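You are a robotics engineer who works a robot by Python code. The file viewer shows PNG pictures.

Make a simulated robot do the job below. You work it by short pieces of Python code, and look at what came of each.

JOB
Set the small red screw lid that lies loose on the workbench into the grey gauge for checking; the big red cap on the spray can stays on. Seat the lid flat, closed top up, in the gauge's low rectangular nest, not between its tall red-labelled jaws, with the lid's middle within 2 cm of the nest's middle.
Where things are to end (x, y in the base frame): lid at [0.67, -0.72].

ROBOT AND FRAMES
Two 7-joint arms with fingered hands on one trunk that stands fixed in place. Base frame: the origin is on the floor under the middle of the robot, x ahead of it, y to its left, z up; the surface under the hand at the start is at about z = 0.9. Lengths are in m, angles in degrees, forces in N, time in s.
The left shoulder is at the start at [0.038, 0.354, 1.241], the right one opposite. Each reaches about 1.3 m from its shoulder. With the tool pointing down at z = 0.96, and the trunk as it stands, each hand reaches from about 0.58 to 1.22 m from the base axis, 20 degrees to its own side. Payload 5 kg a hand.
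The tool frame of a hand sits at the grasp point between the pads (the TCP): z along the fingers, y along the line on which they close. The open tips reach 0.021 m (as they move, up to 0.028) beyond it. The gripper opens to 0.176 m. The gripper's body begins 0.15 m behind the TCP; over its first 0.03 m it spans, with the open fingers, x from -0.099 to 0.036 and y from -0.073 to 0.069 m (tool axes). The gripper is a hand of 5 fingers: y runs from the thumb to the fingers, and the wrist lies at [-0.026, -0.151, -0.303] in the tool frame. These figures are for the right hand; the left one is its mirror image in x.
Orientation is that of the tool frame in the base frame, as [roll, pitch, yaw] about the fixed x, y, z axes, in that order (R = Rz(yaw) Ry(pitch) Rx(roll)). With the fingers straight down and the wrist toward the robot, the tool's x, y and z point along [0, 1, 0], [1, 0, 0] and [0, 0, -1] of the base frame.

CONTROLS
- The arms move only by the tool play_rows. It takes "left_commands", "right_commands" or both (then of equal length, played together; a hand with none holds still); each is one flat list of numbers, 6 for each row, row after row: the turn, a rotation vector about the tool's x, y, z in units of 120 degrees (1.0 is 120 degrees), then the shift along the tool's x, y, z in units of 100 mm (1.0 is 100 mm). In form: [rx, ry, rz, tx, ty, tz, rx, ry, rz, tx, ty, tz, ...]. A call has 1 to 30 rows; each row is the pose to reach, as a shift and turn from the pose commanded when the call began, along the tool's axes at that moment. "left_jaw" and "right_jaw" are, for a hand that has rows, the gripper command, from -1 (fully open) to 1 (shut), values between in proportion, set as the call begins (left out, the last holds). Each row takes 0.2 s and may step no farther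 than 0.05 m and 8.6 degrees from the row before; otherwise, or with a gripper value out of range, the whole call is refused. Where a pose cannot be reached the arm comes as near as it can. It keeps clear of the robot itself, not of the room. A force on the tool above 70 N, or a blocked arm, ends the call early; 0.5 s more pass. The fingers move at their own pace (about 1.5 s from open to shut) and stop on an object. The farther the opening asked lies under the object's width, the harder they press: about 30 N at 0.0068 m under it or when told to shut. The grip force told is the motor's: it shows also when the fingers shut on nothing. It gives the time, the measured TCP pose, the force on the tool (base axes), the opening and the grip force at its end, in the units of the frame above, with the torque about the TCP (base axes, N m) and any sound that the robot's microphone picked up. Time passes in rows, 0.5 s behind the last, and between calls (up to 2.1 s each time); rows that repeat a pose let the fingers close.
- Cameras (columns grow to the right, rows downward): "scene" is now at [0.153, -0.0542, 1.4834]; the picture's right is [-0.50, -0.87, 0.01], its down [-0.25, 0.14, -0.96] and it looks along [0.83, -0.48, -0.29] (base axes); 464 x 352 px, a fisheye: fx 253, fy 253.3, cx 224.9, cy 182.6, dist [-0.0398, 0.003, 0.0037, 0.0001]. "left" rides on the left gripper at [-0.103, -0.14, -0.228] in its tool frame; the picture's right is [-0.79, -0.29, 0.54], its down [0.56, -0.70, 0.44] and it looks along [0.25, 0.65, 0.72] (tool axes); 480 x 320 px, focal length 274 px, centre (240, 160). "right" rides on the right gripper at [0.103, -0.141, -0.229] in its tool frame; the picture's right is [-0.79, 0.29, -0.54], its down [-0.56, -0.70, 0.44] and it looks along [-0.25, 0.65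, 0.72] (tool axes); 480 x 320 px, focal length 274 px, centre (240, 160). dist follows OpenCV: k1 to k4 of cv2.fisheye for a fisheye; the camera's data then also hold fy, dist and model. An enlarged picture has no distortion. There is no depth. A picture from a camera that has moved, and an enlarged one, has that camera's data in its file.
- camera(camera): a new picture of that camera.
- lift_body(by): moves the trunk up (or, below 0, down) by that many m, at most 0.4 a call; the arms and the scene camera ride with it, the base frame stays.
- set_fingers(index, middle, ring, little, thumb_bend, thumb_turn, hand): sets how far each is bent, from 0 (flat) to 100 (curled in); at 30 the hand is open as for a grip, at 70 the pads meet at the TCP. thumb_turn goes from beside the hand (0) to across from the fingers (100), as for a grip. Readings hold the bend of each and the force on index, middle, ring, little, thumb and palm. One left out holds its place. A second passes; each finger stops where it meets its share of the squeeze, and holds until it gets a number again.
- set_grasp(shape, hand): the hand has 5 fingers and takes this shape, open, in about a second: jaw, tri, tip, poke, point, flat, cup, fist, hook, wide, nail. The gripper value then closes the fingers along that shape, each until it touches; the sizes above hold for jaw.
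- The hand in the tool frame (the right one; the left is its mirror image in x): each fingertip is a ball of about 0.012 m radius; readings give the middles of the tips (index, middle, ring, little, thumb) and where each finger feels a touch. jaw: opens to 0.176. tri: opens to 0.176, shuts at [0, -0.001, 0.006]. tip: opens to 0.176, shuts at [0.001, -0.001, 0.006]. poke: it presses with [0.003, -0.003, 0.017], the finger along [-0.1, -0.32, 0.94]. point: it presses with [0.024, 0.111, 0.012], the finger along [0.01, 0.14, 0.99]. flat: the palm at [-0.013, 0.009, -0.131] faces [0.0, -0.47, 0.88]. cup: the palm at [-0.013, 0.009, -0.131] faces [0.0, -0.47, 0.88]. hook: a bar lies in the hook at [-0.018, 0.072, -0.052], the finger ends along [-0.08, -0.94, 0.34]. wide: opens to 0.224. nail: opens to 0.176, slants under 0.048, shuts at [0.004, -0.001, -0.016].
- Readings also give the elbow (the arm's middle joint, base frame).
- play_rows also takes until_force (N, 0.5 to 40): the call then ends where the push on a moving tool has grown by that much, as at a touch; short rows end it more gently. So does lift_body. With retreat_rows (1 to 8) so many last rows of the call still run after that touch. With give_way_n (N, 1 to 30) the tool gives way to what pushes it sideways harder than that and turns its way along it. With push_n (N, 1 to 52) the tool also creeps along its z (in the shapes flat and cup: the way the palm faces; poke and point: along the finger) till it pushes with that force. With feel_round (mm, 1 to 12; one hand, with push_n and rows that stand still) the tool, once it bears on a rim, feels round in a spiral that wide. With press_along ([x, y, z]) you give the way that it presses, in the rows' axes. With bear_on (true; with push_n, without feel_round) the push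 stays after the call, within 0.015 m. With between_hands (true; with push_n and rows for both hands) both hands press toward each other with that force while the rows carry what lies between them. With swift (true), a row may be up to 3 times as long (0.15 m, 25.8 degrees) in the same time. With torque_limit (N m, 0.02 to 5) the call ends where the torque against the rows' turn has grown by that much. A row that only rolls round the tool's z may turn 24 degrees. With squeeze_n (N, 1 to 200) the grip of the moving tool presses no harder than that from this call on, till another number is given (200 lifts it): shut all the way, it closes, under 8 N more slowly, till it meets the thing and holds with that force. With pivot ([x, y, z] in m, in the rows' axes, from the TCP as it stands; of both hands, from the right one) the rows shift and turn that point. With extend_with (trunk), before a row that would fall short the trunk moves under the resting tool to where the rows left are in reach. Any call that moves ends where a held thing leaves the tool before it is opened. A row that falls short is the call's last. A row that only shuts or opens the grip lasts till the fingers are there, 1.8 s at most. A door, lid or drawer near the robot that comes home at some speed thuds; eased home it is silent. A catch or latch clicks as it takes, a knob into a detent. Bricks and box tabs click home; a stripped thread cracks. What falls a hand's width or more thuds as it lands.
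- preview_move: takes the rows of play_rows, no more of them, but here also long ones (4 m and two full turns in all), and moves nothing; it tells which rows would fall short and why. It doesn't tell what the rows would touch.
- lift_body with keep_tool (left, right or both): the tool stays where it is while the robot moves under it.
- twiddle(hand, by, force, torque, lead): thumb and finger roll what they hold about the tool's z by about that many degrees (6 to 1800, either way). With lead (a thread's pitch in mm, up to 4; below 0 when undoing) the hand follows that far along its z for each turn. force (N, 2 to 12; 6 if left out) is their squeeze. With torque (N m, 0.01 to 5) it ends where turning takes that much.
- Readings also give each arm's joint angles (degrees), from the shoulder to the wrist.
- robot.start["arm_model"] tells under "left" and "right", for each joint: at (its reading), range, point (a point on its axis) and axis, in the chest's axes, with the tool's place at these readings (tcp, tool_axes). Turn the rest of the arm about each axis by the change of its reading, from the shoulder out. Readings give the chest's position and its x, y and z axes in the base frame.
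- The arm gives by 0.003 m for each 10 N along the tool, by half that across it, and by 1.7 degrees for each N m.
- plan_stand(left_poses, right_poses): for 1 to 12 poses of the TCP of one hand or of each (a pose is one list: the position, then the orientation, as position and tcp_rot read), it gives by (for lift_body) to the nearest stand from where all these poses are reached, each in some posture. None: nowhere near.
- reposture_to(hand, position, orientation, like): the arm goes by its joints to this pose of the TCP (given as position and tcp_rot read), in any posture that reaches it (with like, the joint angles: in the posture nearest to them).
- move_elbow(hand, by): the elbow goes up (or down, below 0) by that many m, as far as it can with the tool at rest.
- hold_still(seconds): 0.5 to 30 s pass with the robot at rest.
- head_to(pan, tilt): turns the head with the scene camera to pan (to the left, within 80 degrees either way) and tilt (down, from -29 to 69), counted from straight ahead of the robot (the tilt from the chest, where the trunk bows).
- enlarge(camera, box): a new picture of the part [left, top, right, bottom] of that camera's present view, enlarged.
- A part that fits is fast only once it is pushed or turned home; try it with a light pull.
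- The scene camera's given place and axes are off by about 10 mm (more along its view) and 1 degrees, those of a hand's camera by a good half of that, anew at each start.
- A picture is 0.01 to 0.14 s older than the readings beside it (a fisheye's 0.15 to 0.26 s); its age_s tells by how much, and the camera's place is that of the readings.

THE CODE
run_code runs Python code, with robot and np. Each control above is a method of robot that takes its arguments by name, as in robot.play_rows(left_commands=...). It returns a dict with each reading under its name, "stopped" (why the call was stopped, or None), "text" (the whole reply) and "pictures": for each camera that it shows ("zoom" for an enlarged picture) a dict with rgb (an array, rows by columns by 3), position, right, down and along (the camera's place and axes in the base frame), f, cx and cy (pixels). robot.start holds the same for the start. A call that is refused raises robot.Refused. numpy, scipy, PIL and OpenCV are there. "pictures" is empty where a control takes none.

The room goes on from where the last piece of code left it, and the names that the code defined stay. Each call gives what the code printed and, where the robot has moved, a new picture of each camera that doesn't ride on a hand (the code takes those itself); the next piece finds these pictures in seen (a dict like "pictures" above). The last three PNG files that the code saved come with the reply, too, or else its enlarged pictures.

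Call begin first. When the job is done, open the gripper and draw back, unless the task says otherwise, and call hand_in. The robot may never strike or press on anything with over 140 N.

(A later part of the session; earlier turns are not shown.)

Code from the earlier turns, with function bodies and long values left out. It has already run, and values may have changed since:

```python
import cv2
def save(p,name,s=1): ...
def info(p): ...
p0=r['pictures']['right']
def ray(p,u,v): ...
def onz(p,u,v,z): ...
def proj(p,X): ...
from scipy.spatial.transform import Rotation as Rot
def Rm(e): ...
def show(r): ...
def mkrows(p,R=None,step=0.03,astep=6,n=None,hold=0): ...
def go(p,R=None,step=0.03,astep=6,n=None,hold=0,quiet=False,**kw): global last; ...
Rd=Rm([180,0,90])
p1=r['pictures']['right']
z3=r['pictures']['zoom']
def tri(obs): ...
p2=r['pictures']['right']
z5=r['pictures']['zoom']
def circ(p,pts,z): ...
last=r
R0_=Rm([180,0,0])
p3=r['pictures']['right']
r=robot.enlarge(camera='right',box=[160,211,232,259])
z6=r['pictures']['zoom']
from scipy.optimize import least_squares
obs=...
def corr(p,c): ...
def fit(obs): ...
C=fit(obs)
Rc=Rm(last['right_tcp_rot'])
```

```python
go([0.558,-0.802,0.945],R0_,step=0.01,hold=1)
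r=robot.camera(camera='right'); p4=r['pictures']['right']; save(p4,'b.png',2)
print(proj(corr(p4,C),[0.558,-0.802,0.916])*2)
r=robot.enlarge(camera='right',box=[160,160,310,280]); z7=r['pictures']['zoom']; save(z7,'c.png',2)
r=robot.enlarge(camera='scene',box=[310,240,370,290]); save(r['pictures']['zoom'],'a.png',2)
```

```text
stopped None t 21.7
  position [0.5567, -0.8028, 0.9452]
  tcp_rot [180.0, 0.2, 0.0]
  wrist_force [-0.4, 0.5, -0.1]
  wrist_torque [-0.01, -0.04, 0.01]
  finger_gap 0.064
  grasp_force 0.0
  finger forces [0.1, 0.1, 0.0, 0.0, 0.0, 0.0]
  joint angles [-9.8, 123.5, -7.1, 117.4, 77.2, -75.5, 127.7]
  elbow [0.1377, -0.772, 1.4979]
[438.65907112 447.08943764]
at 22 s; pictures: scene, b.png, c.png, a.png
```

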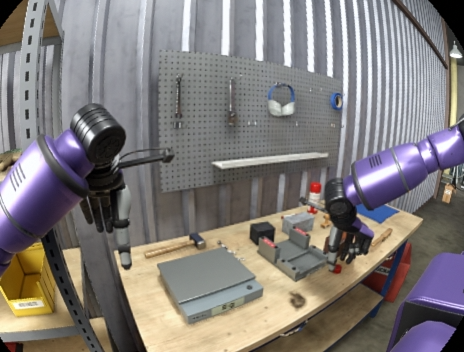

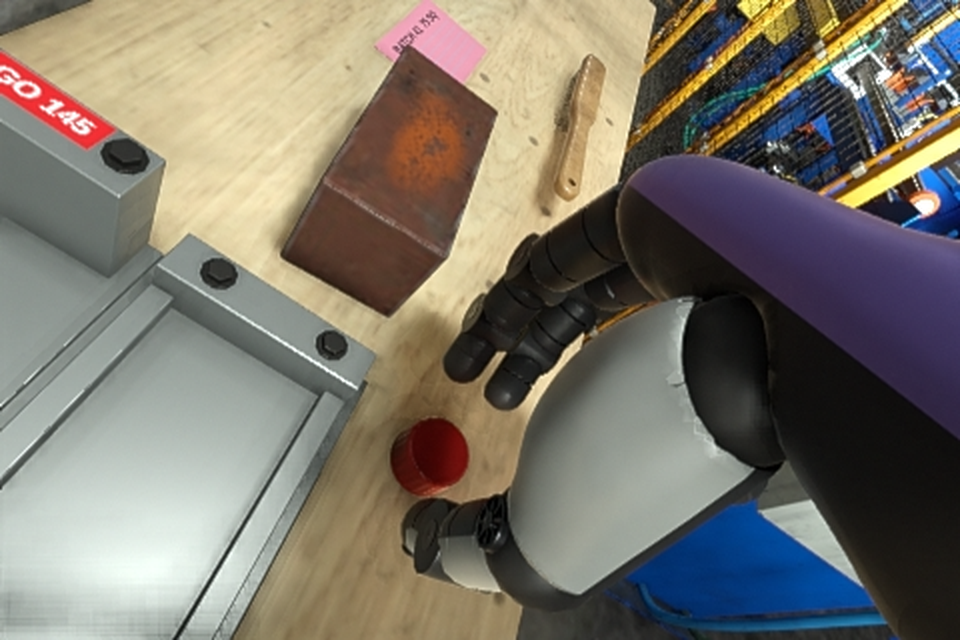

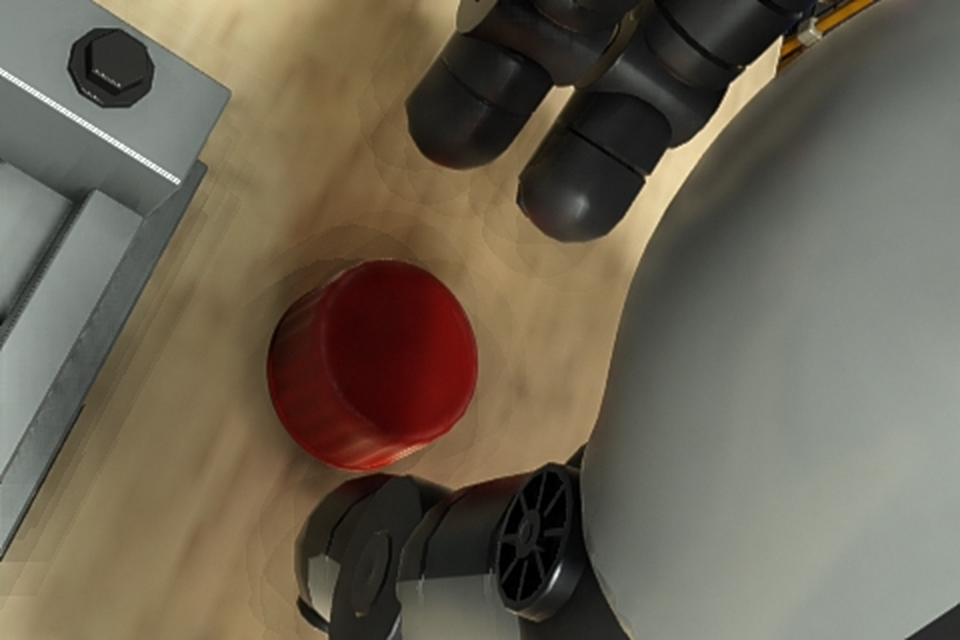

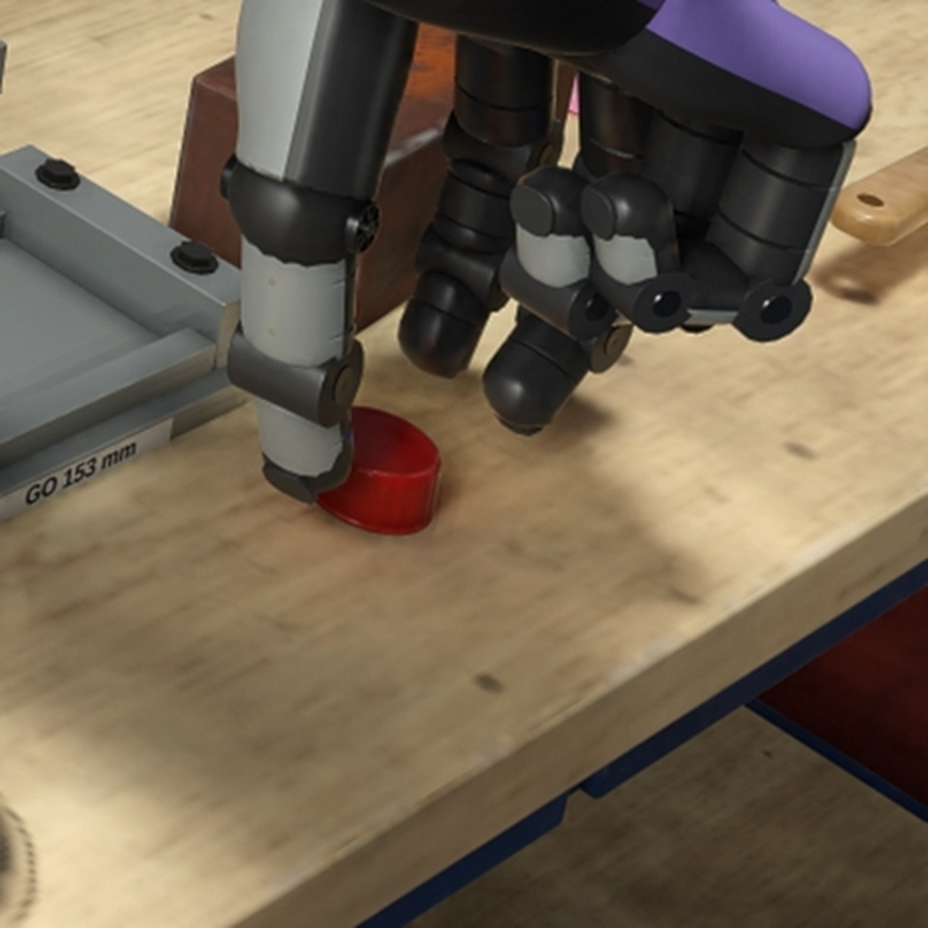

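```python
print(onz(corr(z7,C),400/2,348/2,0.916))
go([0.556,-0.8005,0.930],R0_,step=0.005)
pp=np.array(last['right_position'])
go([pp[0],pp[1],0.908],None,step=0.002,until_force=3)
r=robot.camera(camera='right'); p5=r['pictures']['right']; save(p5,'b.png',2)
r=robot.enlarge(camera='scene',box=[310,240,370,290]); save(r['pictures']['zoom'],'a.png',2)
```

```text
[ 0.55653756 -0.80069525  0.916     ]
stopped None t 23.0
  position [0.5573, -0.801, 0.9293]
  tcp_rot [180.0, 0.2, 0.1]
  wrist_force [-1.0, 0.0, -0.7]
  wrist_torque [-0.03, -0.02, -0.01]
  finger_gap 0.064
  grasp_force 0.0
  finger forces [0.1, 0.0, 0.0, 0.0, 0.1, 0.0]
  joint angles [-11.6, 122.9, -6.7, 117.7, 76.0, -75.1, 129.2]
  elbow [0.1449, -0.7763, 1.4886]
stopped stopped in row 6 (right hand): the force on the tool changed by as much as was asked; the commanded pose now lies on the row's line, as far along as the tool got t 24.7
  position [0.5575, -0.8006, 0.9213]
  tcp_rot [-179.9, 0.1, 0.1]
  wrist_force [0.0, -0.8, 2.4]
  wrist_torque [0.07, -0.03, 0.02]
  finger_gap 0.064
  grasp_force 0.0
  finger forces [0.5, 0.0, 0.0, 0.1, 1.9, 0.0]
  joint angles [-12.4, 122.5, -6.6, 117.6, 75.4, -74.8, 129.7]
  elbow [0.1472, -0.7778, 1.4818]
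at 25 s; pictures: scene, b.png, a.png
```

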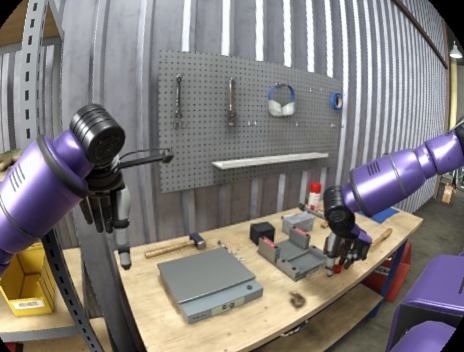

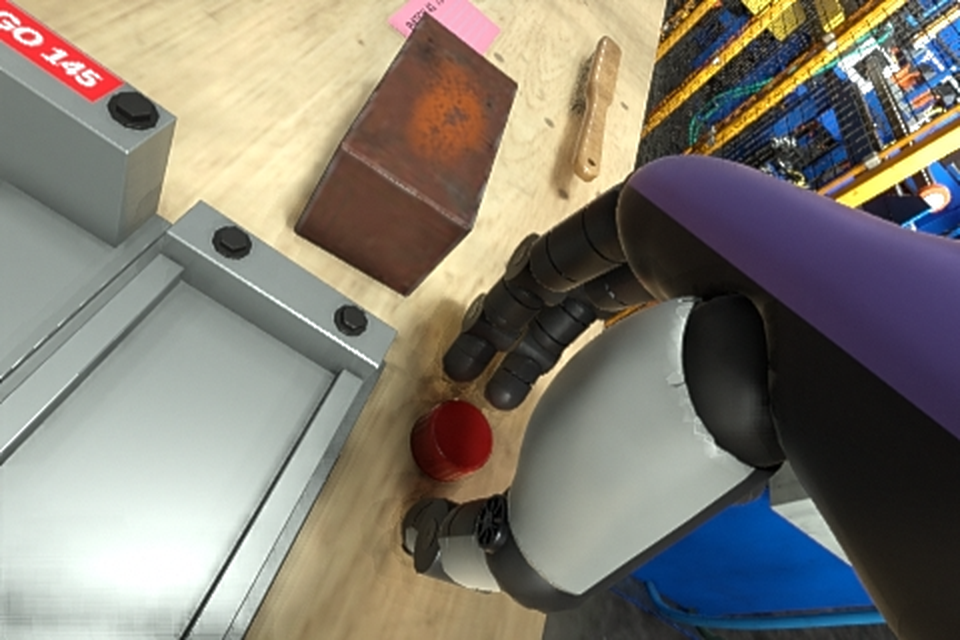

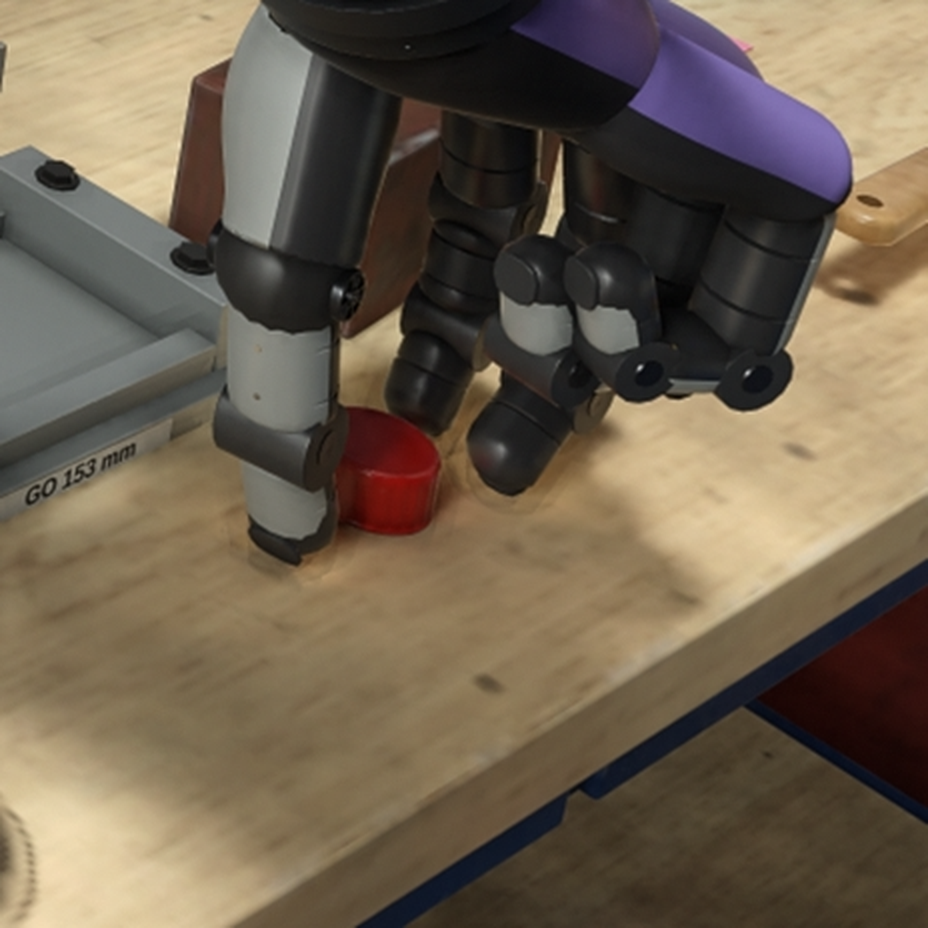

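```python
def rel(d,n=1,hold=0,quiet=False,**kw):
    global last
    R0=Rm(last['right_tcp_rot']); dp=R0.T@np.array(d,float)
    rows=[np.r_[0,0,0,dp*i/n/0.1] for i in range(1,n+1)]; rows+=[rows[-1]]*hold
    r=robot.play_rows(right_commands=np.concatenate(rows).tolist(),**kw); last=r
    if not quiet: show(r)
    return r
rel([-0.0005,0,0.0009],hold=1)
r=rel([0,0,0],hold=8,right_jaw=1,squeeze_n=7)
print(r['text'])
r=robot.camera(camera='right'); p6=r['pictures']['right']; save(p6,'b.png',2)
r=robot.enlarge(camera='scene',box=[310,240,370,290]); save(r['pictures']['zoom'],'a.png',2)
```

```text
stopped None t 25.8
  position [0.5576, -0.7989, 0.9227]
  tcp_rot [180.0, 0.2, 0.0]
  wrist_force [0.2, 0.1, 0.4]
  wrist_torque [0.01, -0.02, -0.03]
  finger_gap 0.064
  grasp_force 0.1
  finger forces [0.0, 0.0, 0.0, 0.0, 0.0, 0.0]
  joint angles [-12.3, 122.6, -6.6, 117.7, 75.4, -74.9, 129.7]
  elbow [0.1462, -0.776, 1.4831]
stopped None t 29.2
  position [0.5576, -0.7989, 0.9226]
  tcp_rot [180.0, 0.2, 0.0]
  wrist_force [0.6, -0.3, -0.7]
  wrist_torque [-0.02, 0.0, 0.0]
  finger_gap 0.0334
  grasp_force 5.0
  finger forces [1.9, 1.7, 0.0, 0.0, 3.9, 0.0]
  joint angles [-12.3, 122.6, -6.6, 117.7, 75.4, -74.9, 129.7]
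  elbow [0.1471, -0.7771, 1.4859]
time_s: 29.2
left_position: [0.7598, -0.0836, 1.1383]
left_tcp_rot: [-180.0, 0.0, 90.1]
left_wrist_force: [-0.5, 0.1, -0.2]
left_mean force: [0.07, 0.15, -0.13]
left_wrist_torque: [-0.03, 0.02, 0.02]
left_finger_gap: 0.1755
left_grasp_force: 0.0
left_shape: jaw
left_bend: [30.0, 30.0, 30.0, 30.0, 30.0, 97.0]
left_finger forces: [0.1, 0.0, 0.0, 0.1, 0.1, 0.1]
left_fingertips: [[-0.0106, 0.1004, 0.0064], [0.0197, 0.0994, 0.0068], [0.0475, 0.1002, -0.0003], [0.075, 0.0983, -0.0318], [-0.0003, -0.1006, 0.0041]]
left_joint angles: [86.2, -0.2, -55.4, 92.2, 39.4, -115.3, 65.4]
left_elbow: [0.5355, 0.3233, 1.1925]
right_position: [0.5576, -0.7989, 0.9226]
right_tcp_rot: [180.0, 0.2, 0.0]
right_wrist_force: [0.6, -0.3, -0.7]
right_mean force: [0.02, 0.1, 0.09]
right_wrist_torque: [-0.02, 0.0, 0.0]
right_finger_gap: 0.0334
right_grasp_force: 5.0
right_shape: tri
right_bend: [62.0, 64.0, 100.0, 100.0, 63.0, 100.0]
right_finger forces: [1.9, 1.7, 0.0, 0.0, 3.9, 0.0]
right_fingertips: [[0.0158, 0.0306, 0.0074], [-0.0157, 0.0261, 0.0068], [-0.0437, -0.0087, -0.1121], [-0.0637, -0.0106, -0.1212], [0.0009, -0.0286, 0.0054]]
right_touch: [[0.0111, 0.0214, 0.0062], [-0.0083, 0.0179, 0.0058], -, -, [0.001, -0.0163, 0.0036]]
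right_joint angles: [-12.3, 122.6, -6.6, 117.7, 75.4, -74.9, 129.7]
right_elbow: [0.1471, -0.7771, 1.4859]
right joints allow a turn about the tool's z of: [110.0, -70.0]
trunk travel left (down, up): [-0.4, 0.401]
chest position: [0.0353, -0.0006, 1.2418]
chest axes: [[0.9964, 0.0, -0.0845], [0.0, 1.0, 0.0002], [0.0845, -0.0002, 0.9964]]
head pan, tilt: [-30.0, 15.9]
at 29 s; pictures: scene, b.png, a.png
```

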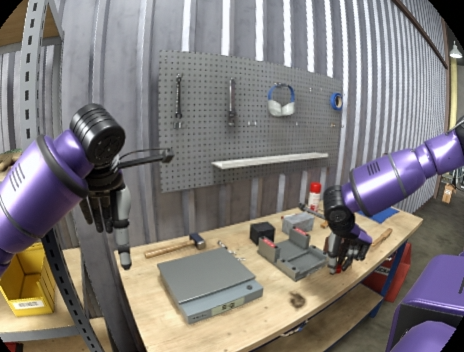

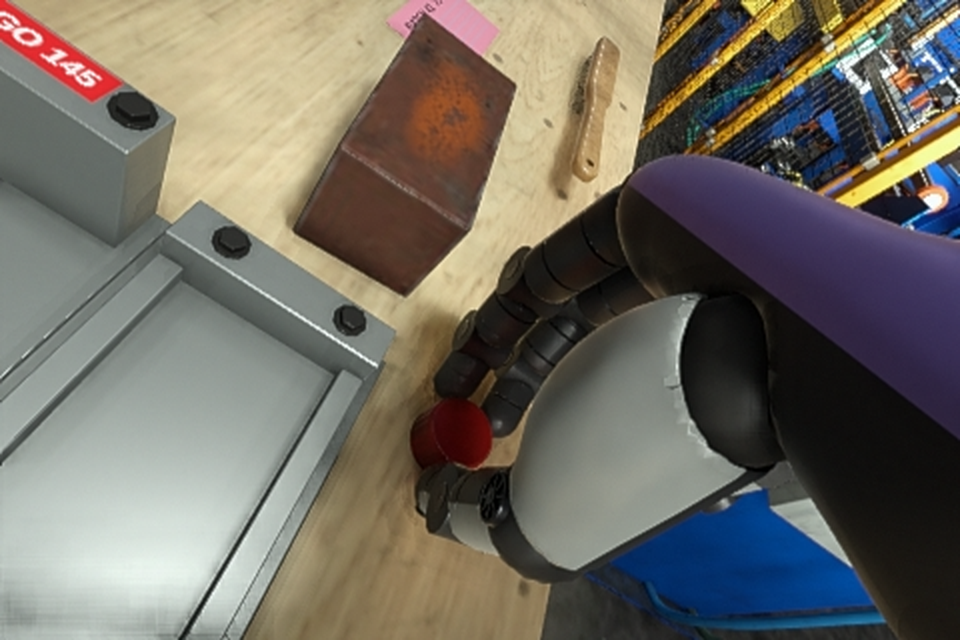

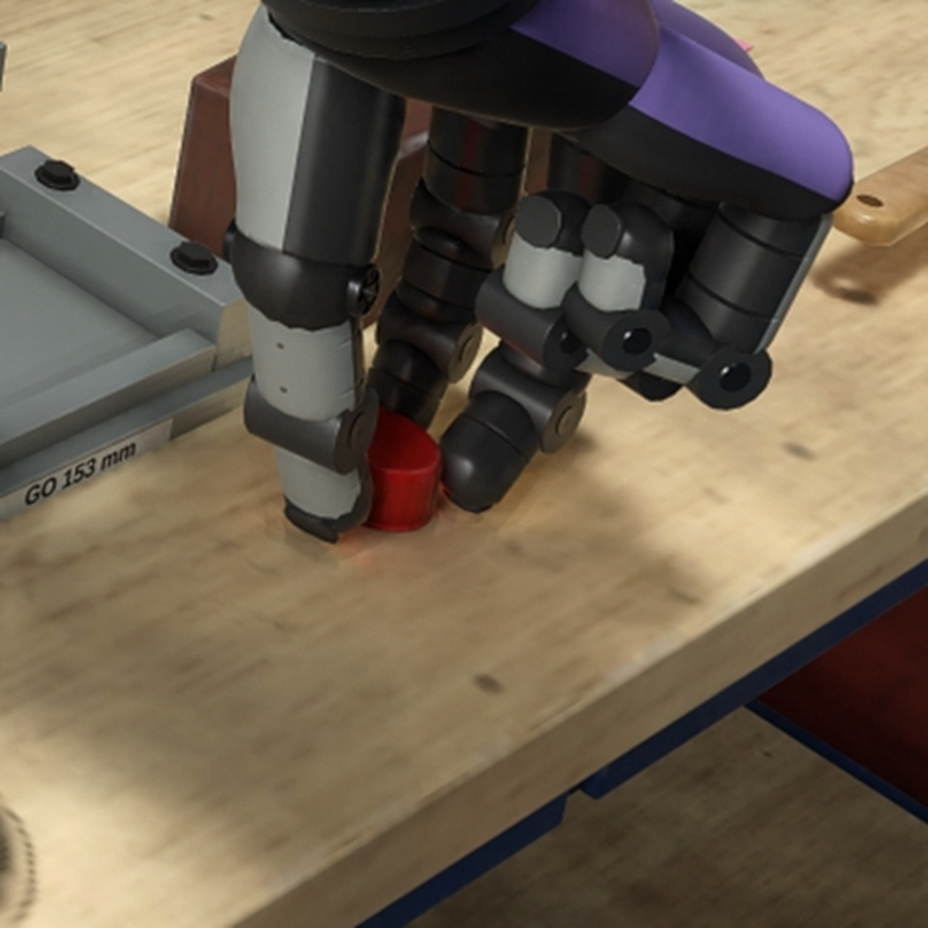

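```python
r=rel([0,0,0.015],n=4,hold=2); print(r['right_touch'])
r=robot.camera(camera='right'); p6=r['pictures']['right']; save(p6,'b.png',2)
r=robot.enlarge(camera='scene',box=[310,240,370,290]); save(r['pictures']['zoom'],'a.png',2)
```

```text
stopped None t 30.6
  position [0.5564, -0.8004, 0.9366]
  tcp_rot [180.0, 0.2, 0.0]
  wrist_force [-0.2, 0.2, -0.6]
  wrist_torque [0.03, 0.02, 0.01]
  finger_gap 0.0334
  grasp_force 4.8
  finger forces [1.9, 1.7, 0.0, 0.0, 3.9, 0.1]
  joint angles [-10.5, 123.0, -6.8, 117.8, 76.5, -75.7, 128.5]
  elbow [0.1412, -0.7761, 1.4925]
[[0.0117, 0.021, 0.0056], [-0.0086, 0.0175, 0.0069], None, None, [0.0008, -0.0168, 0.004]]
at 31 s; pictures: scene, b.png, a.png
```

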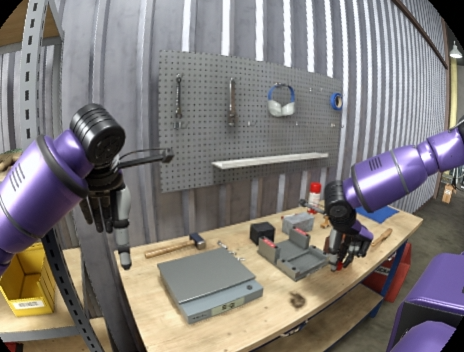

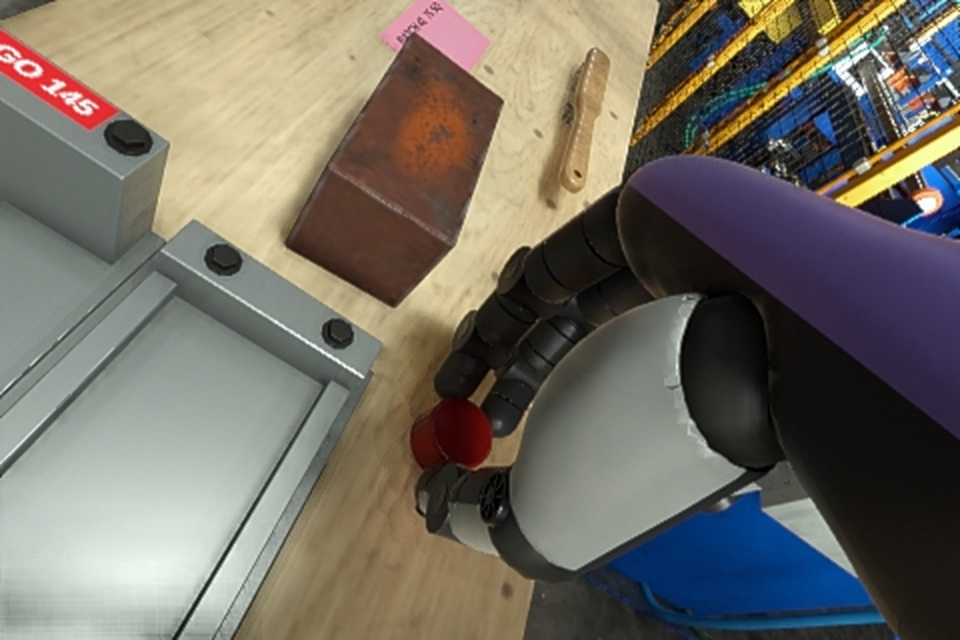

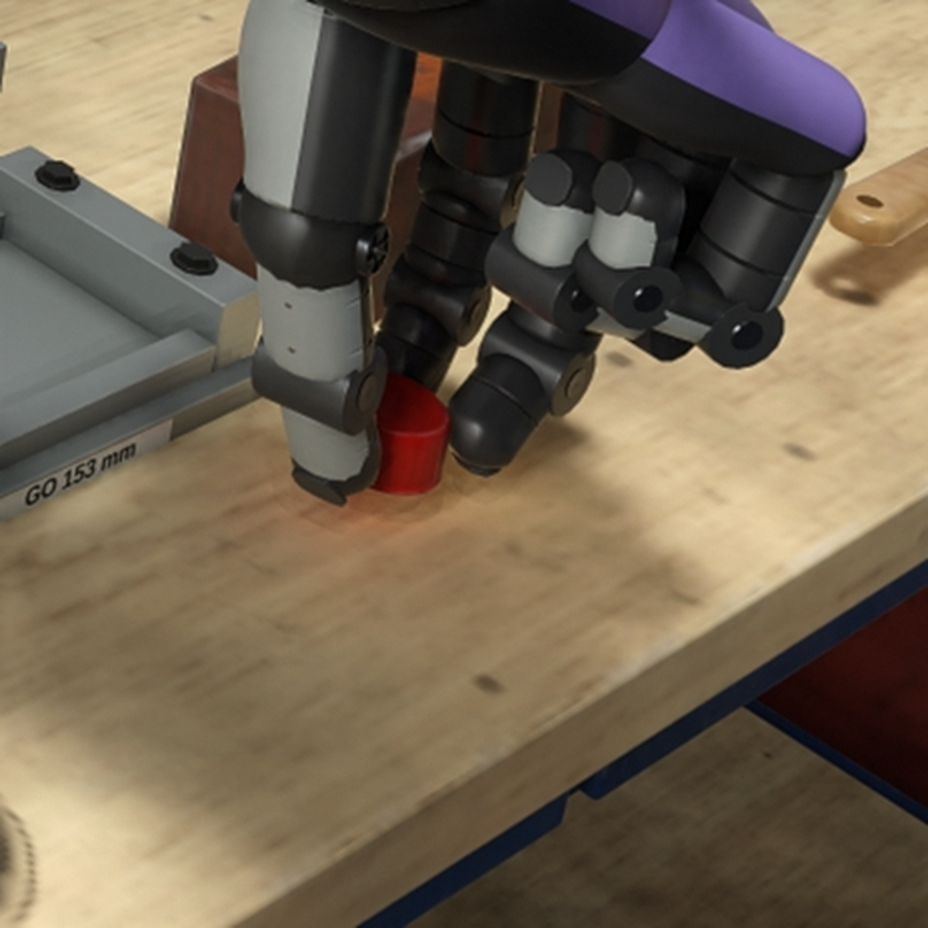

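```python
go([0.5565,-0.800,0.985],R0_,step=0.01,quiet=True)
r=go([0.669,-0.716,0.985],R0_,step=0.012,hold=1); print(r['right_touch'])
r=robot.camera(camera='right'); p7=r['pictures']['right']; save(p7,'b.png',2)
r=robot.enlarge(camera='scene',box=[255,205,355,295]); save(r['pictures']['zoom'],'a.png',2)
```

```text
stopped None t 35.1
  position [0.6692, -0.7155, 0.9862]
  tcp_rot [179.9, 0.3, -0.2]
  wrist_force [0.6, 0.4, -0.9]
  wrist_torque [0.02, -0.07, 0.04]
  finger_gap 0.03
  grasp_force 7.2
  finger forces [2.6, 2.9, 0.0, 0.0, 5.2, 0.0]
  joint angles [-27.1, 133.1, 13.6, 107.6, 87.9, -79.0, 128.9]
  elbow [0.2482, -0.7162, 1.5174]
[[0.0107, 0.021, 0.006], [-0.0088, 0.0184, 0.0071], None, None, [0.0017, -0.017, 0.0052]]
at 35 s; pictures: scene, b.png, a.png
```

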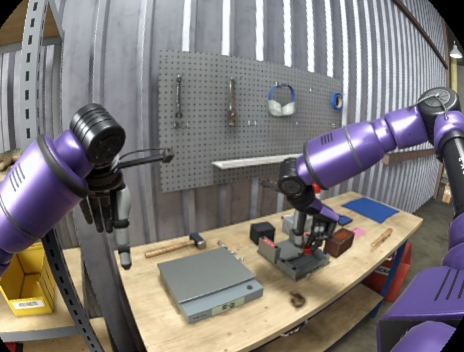

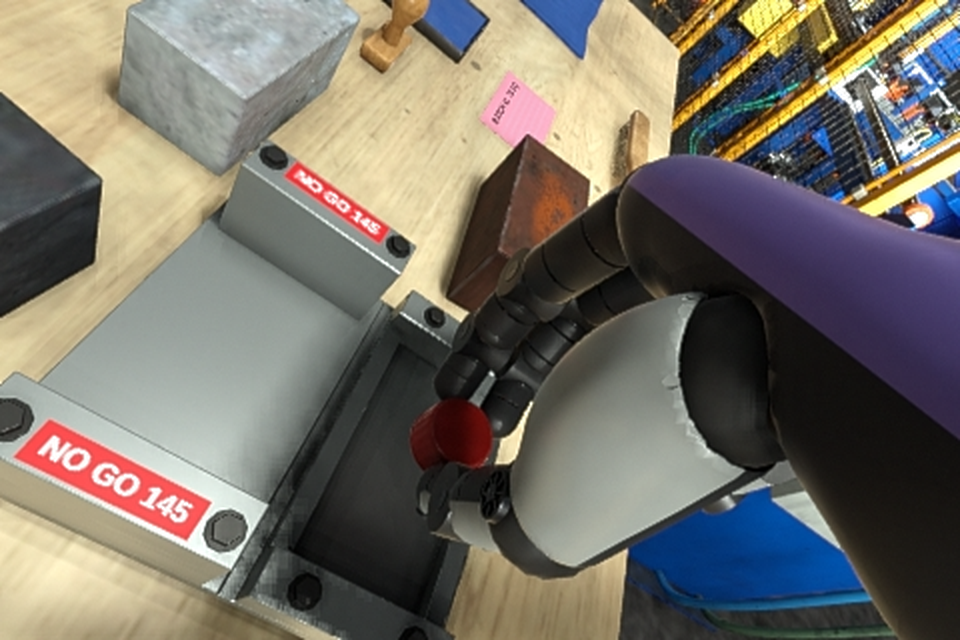

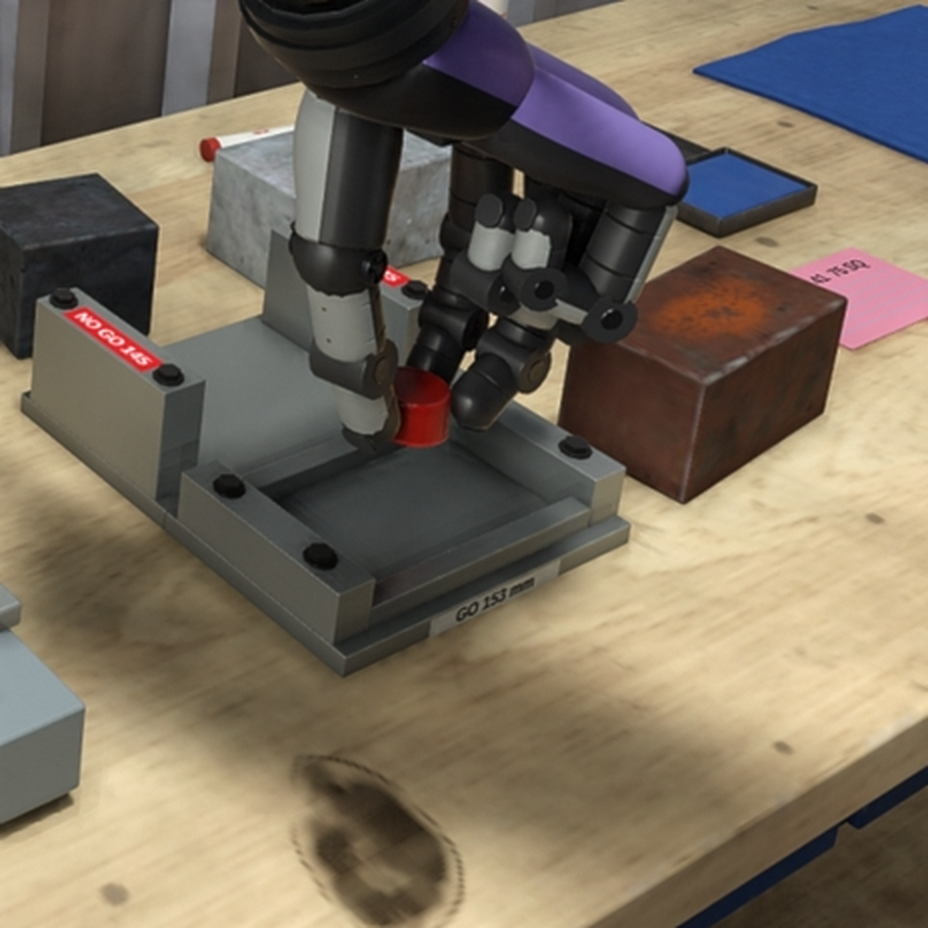

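```python
q=corr(p7,C)
print('farR',onz(q,434/2,317/2,0.937),'farL',onz(q,303/2,590/2,0.937))
go([0.669,-0.7165,0.945],R0_,step=0.008,until_force=4)
if last['stopped'] is None:
    r=rel([0,0,-0.022],n=15,until_force=2.5); print(r['right_touch'])
r=robot.camera(camera='right'); p8=r['pictures']['right']; save(p8,'b.png',2)
r=robot.enlarge(camera='scene',box=[270,230,335,290]); save(r['pictures']['zoom'],'a.png',2)
```

```text
farR [ 0.69957269 -0.80695552  0.937     ] farL [ 0.69903508 -0.62853782  0.937     ]
stopped None t 38.0
  position [0.6701, -0.7165, 0.9462]
  tcp_rot [179.8, -0.3, -0.2]
  wrist_force [0.8, 0.0, -0.5]
  wrist_torque [0.01, 0.02, -0.01]
  finger_gap 0.0311
  grasp_force 7.3
  finger forces [3.0, 2.8, 0.1, 0.1, 5.9, 0.1]
  joint angles [-30.6, 132.7, 13.3, 108.2, 85.2, -76.3, 132.3]
  elbow [0.2643, -0.713, 1.5083]
stopped stopped in row 9 (right hand): the force on the tool changed by as much as was asked; the commanded pose now lies on the row's line, as far along as the tool got t 40.3
  position [0.6692, -0.7168, 0.9339]
  tcp_rot [179.9, -0.3, -0.2]
  wrist_force [-0.8, -0.3, 1.7]
  wrist_torque [-0.06, -0.05, 0.03]
  finger_gap 0.0319
  grasp_force 6.8
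  finger forces [3.3, 2.5, 0.0, 0.1, 5.6, 0.1]
  joint angles [-31.5, 132.6, 13.2, 108.4, 84.5, -75.7, 133.2]
  elbow [0.2692, -0.7135, 1.4992]
[[0.0109, 0.0214, 0.0055], [-0.0075, 0.0185, 0.0059], None, None, [0.0023, -0.0176, 0.0056]]
at 40 s; pictures: scene, b.png, a.png
```

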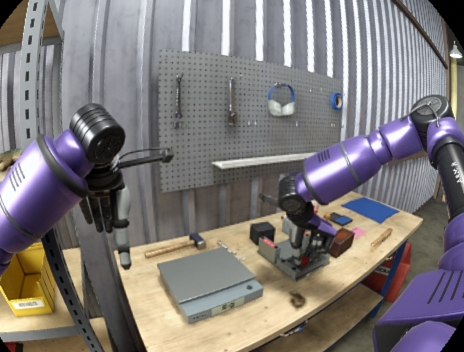

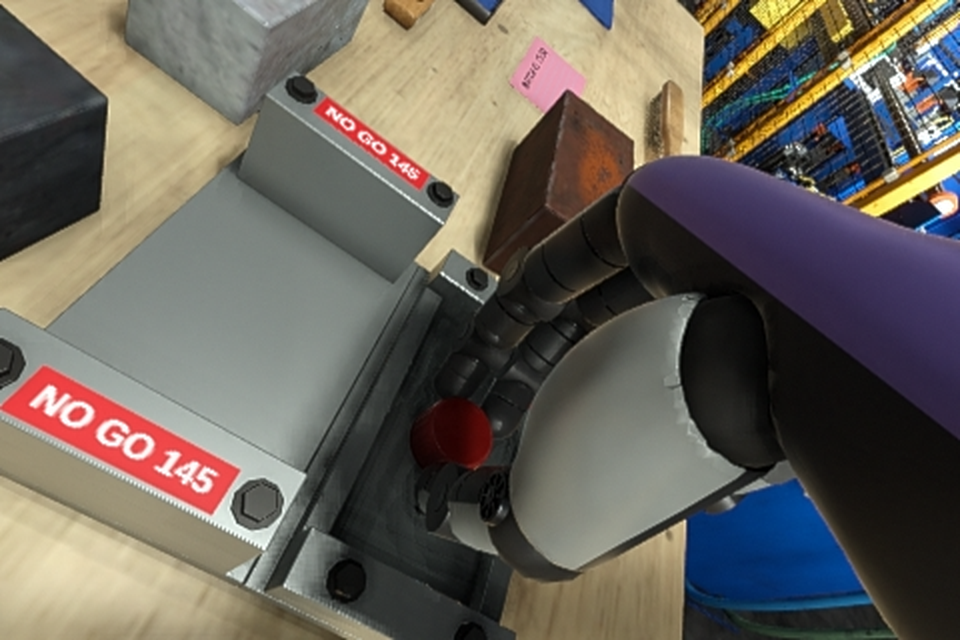

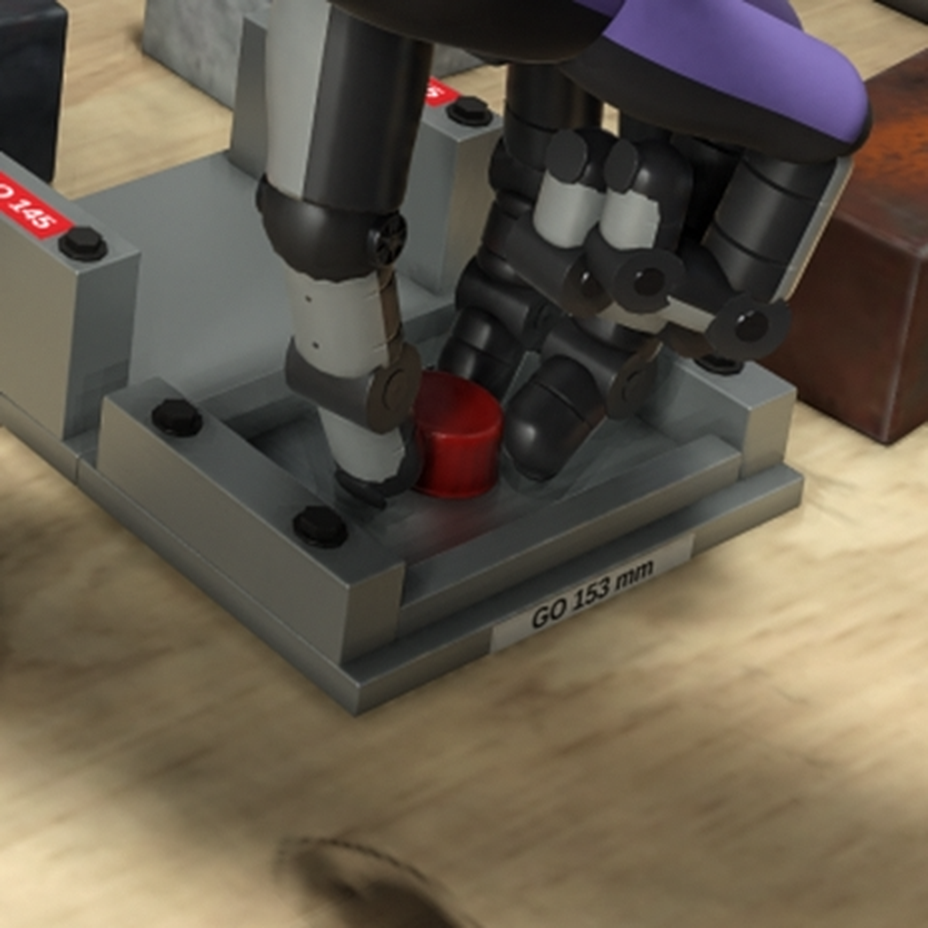

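```python
r=rel([0,0,0],hold=5,right_jaw=0.35); print(r.get('right_touch'))
rel([0,0,0.03],n=6,quiet=True)
go([0.669,-0.717,1.04],R0_,step=0.015)
r=robot.camera(camera='right'); p9=r['pictures']['right']; save(p9,'b.png',2)
r=robot.enlarge(camera='scene',box=[270,230,335,290]); save(r['pictures']['zoom'],'a.png',2)
```

```text
stopped None t 42.6
  position [0.669, -0.7166, 0.934]
  tcp_rot [-180.0, -0.4, -0.2]
  wrist_force [-0.6, -0.7, 2.6]
  wrist_torque [0.08, -0.01, 0.01]
  finger_gap 0.0565
  grasp_force 0.0
  finger forces [0.0, 0.0, 0.0, 0.0, 1.2, 0.0]
  joint angles [-31.5, 132.6, 13.2, 108.4, 84.5, -75.7, 133.2]
  elbow [0.2692, -0.7135, 1.4992]
[None, None, None, None, [0.0057, -0.0482, 0.022]]
stopped None t 45.8
  position [0.6682, -0.7176, 1.0405]
  tcp_rot [-179.8, -0.2, 0.3]
  wrist_force [0.8, -0.3, -0.9]
  wrist_torque [-0.03, -0.01, -0.01]
  finger_gap 0.0571
  grasp_force 0.1
  finger forces [0.0, 0.0, 0.0, 0.0, 0.1, 0.0]
  joint angles [-22.1, 132.6, 14.1, 106.9, 90.1, -82.0, 124.4]
  elbow [0.2211, -0.7149, 1.5322]
at 46 s; pictures: scene, b.png, a.png
```

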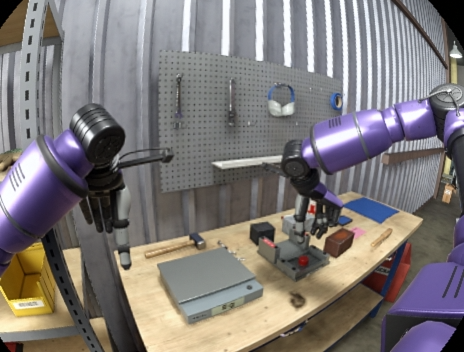

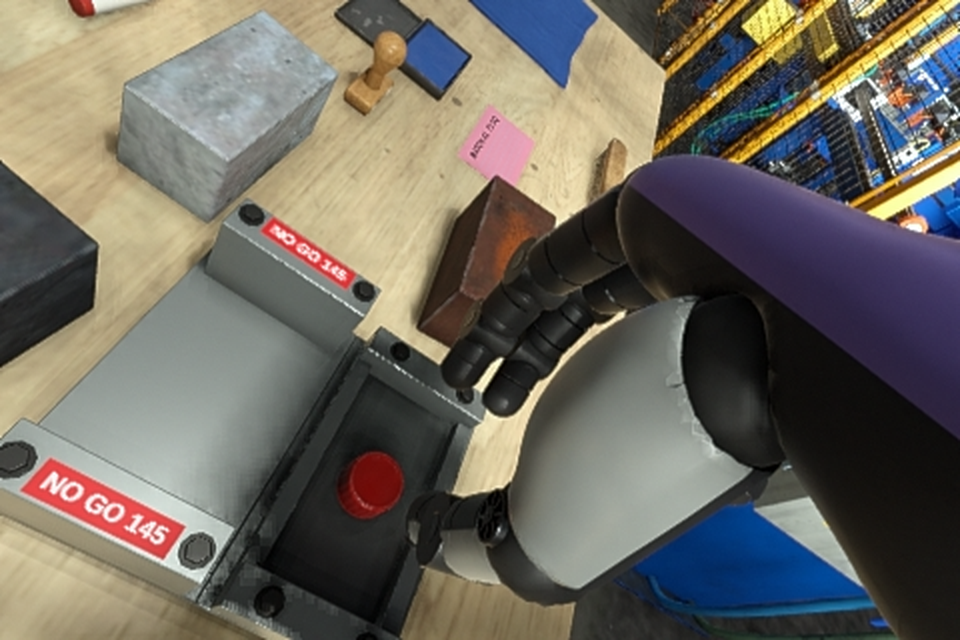

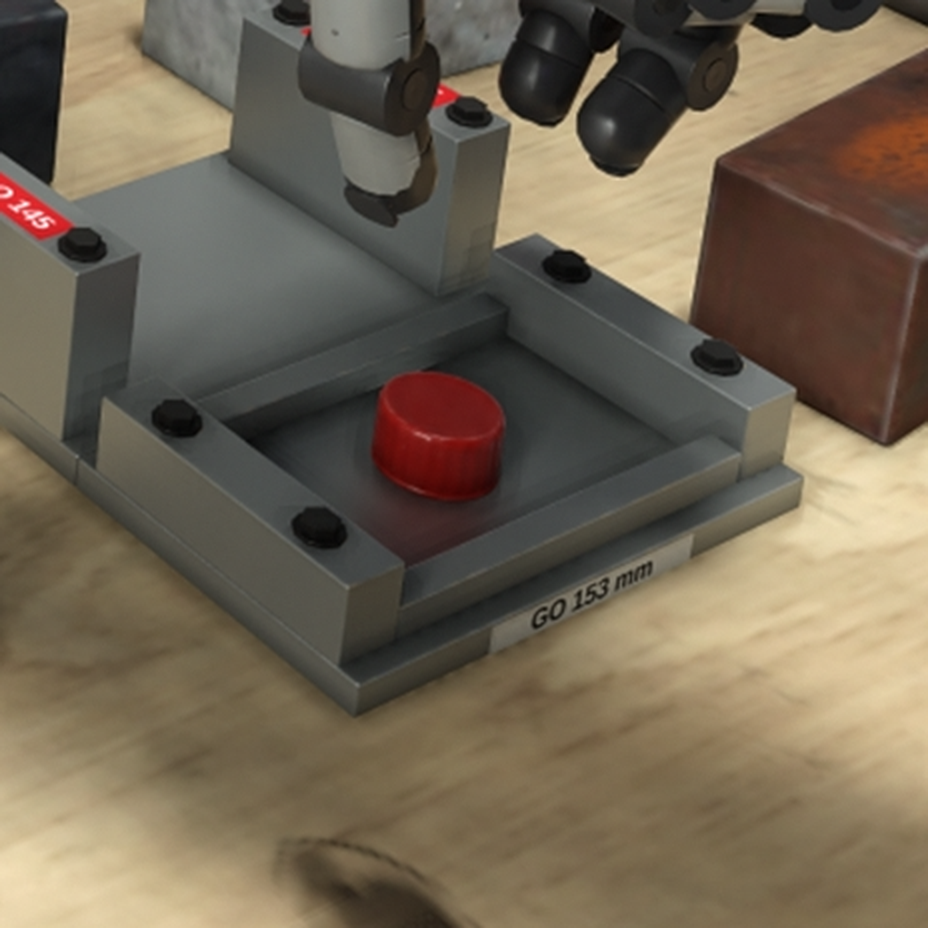

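```python
go([0.60,-0.80,1.12],R0_,step=0.025,quiet=True)
go([0.54,-0.88,1.10],Rd,astep=5,right_jaw=-1,hold=1)
r=robot.camera(camera='right'); p10=r['pictures']['right']; save(p10,'b.png',2)
r=robot.enlarge(camera='right',box=[25,60,225,210]); z8=r['pictures']['zoom']; save(z8,'a.png',2)
im=z8['rgb'].astype(int); m=((im[...,0]>im[...,1]+70)&(im[...,0]>im[...,2]+70)).astype(np.uint8)
n,lab,st,ce=cv2.connectedComponentsWithStats(m)
q=corr(z8,C)
for i in range(1,n):
    if st[i,4]>200: print(st[i],ce[i],onz(q,*ce[i],0.922))
```

```text
stopped None t 51.7
  position [0.542, -0.8801, 1.1024]
  tcp_rot [180.0, 0.5, 89.6]
  wrist_force [-0.3, -0.5, -0.7]
  wrist_torque [0.01, 0.01, -0.01]
  finger_gap 0.1753
  grasp_force 0.1
  finger forces [0.0, 0.1, 0.0, 0.0, 0.1, 0.0]
  joint angles [53.2, 114.3, -45.6, 101.5, 110.4, -55.2, -6.9]
  elbow [-0.0811, -0.8169, 1.3815]
[393  78  40  52 747] [412.70548862 103.30655957] [ 0.83832801 -0.81065245  0.922     ]
[ 203  132   57   44 1996] [231.23997996 154.23296593] [ 0.67076964 -0.71488409  0.922     ]
at 52 s; pictures: scene, b.png, a.png
```

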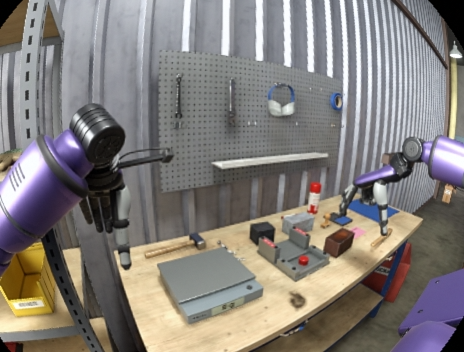

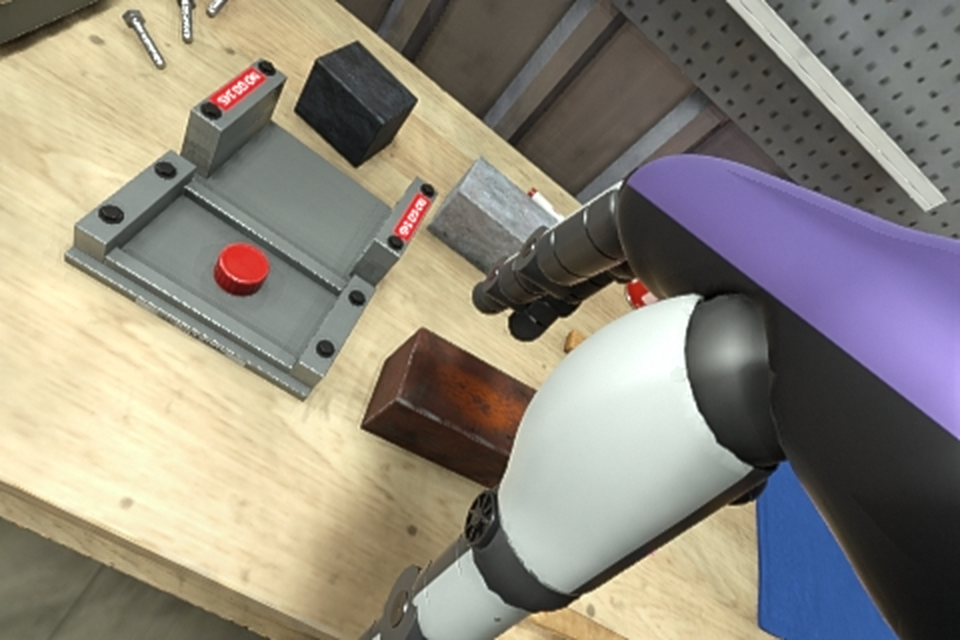

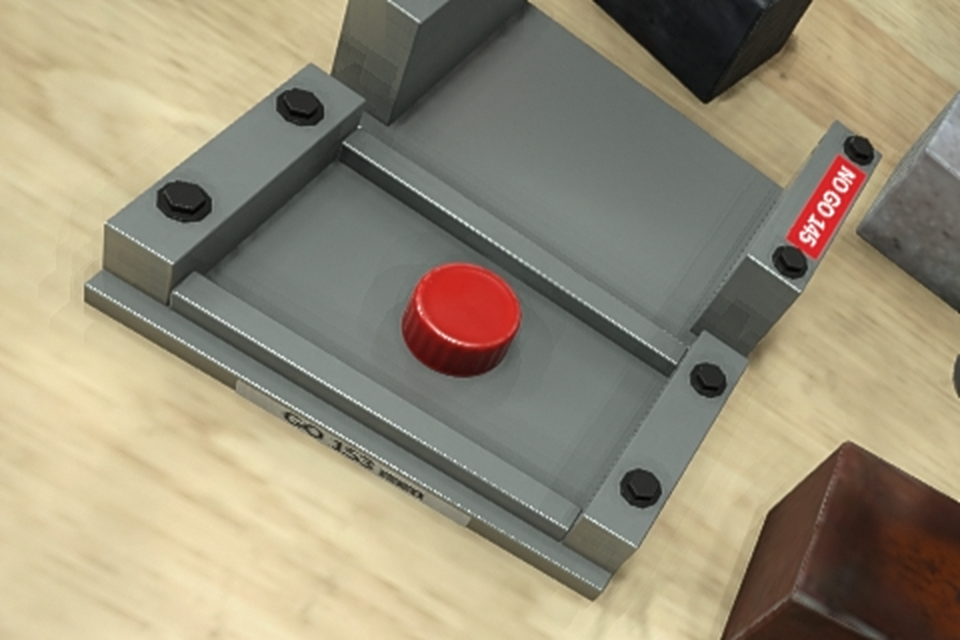

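Request:
hand_in()

```text
Handed in.
```

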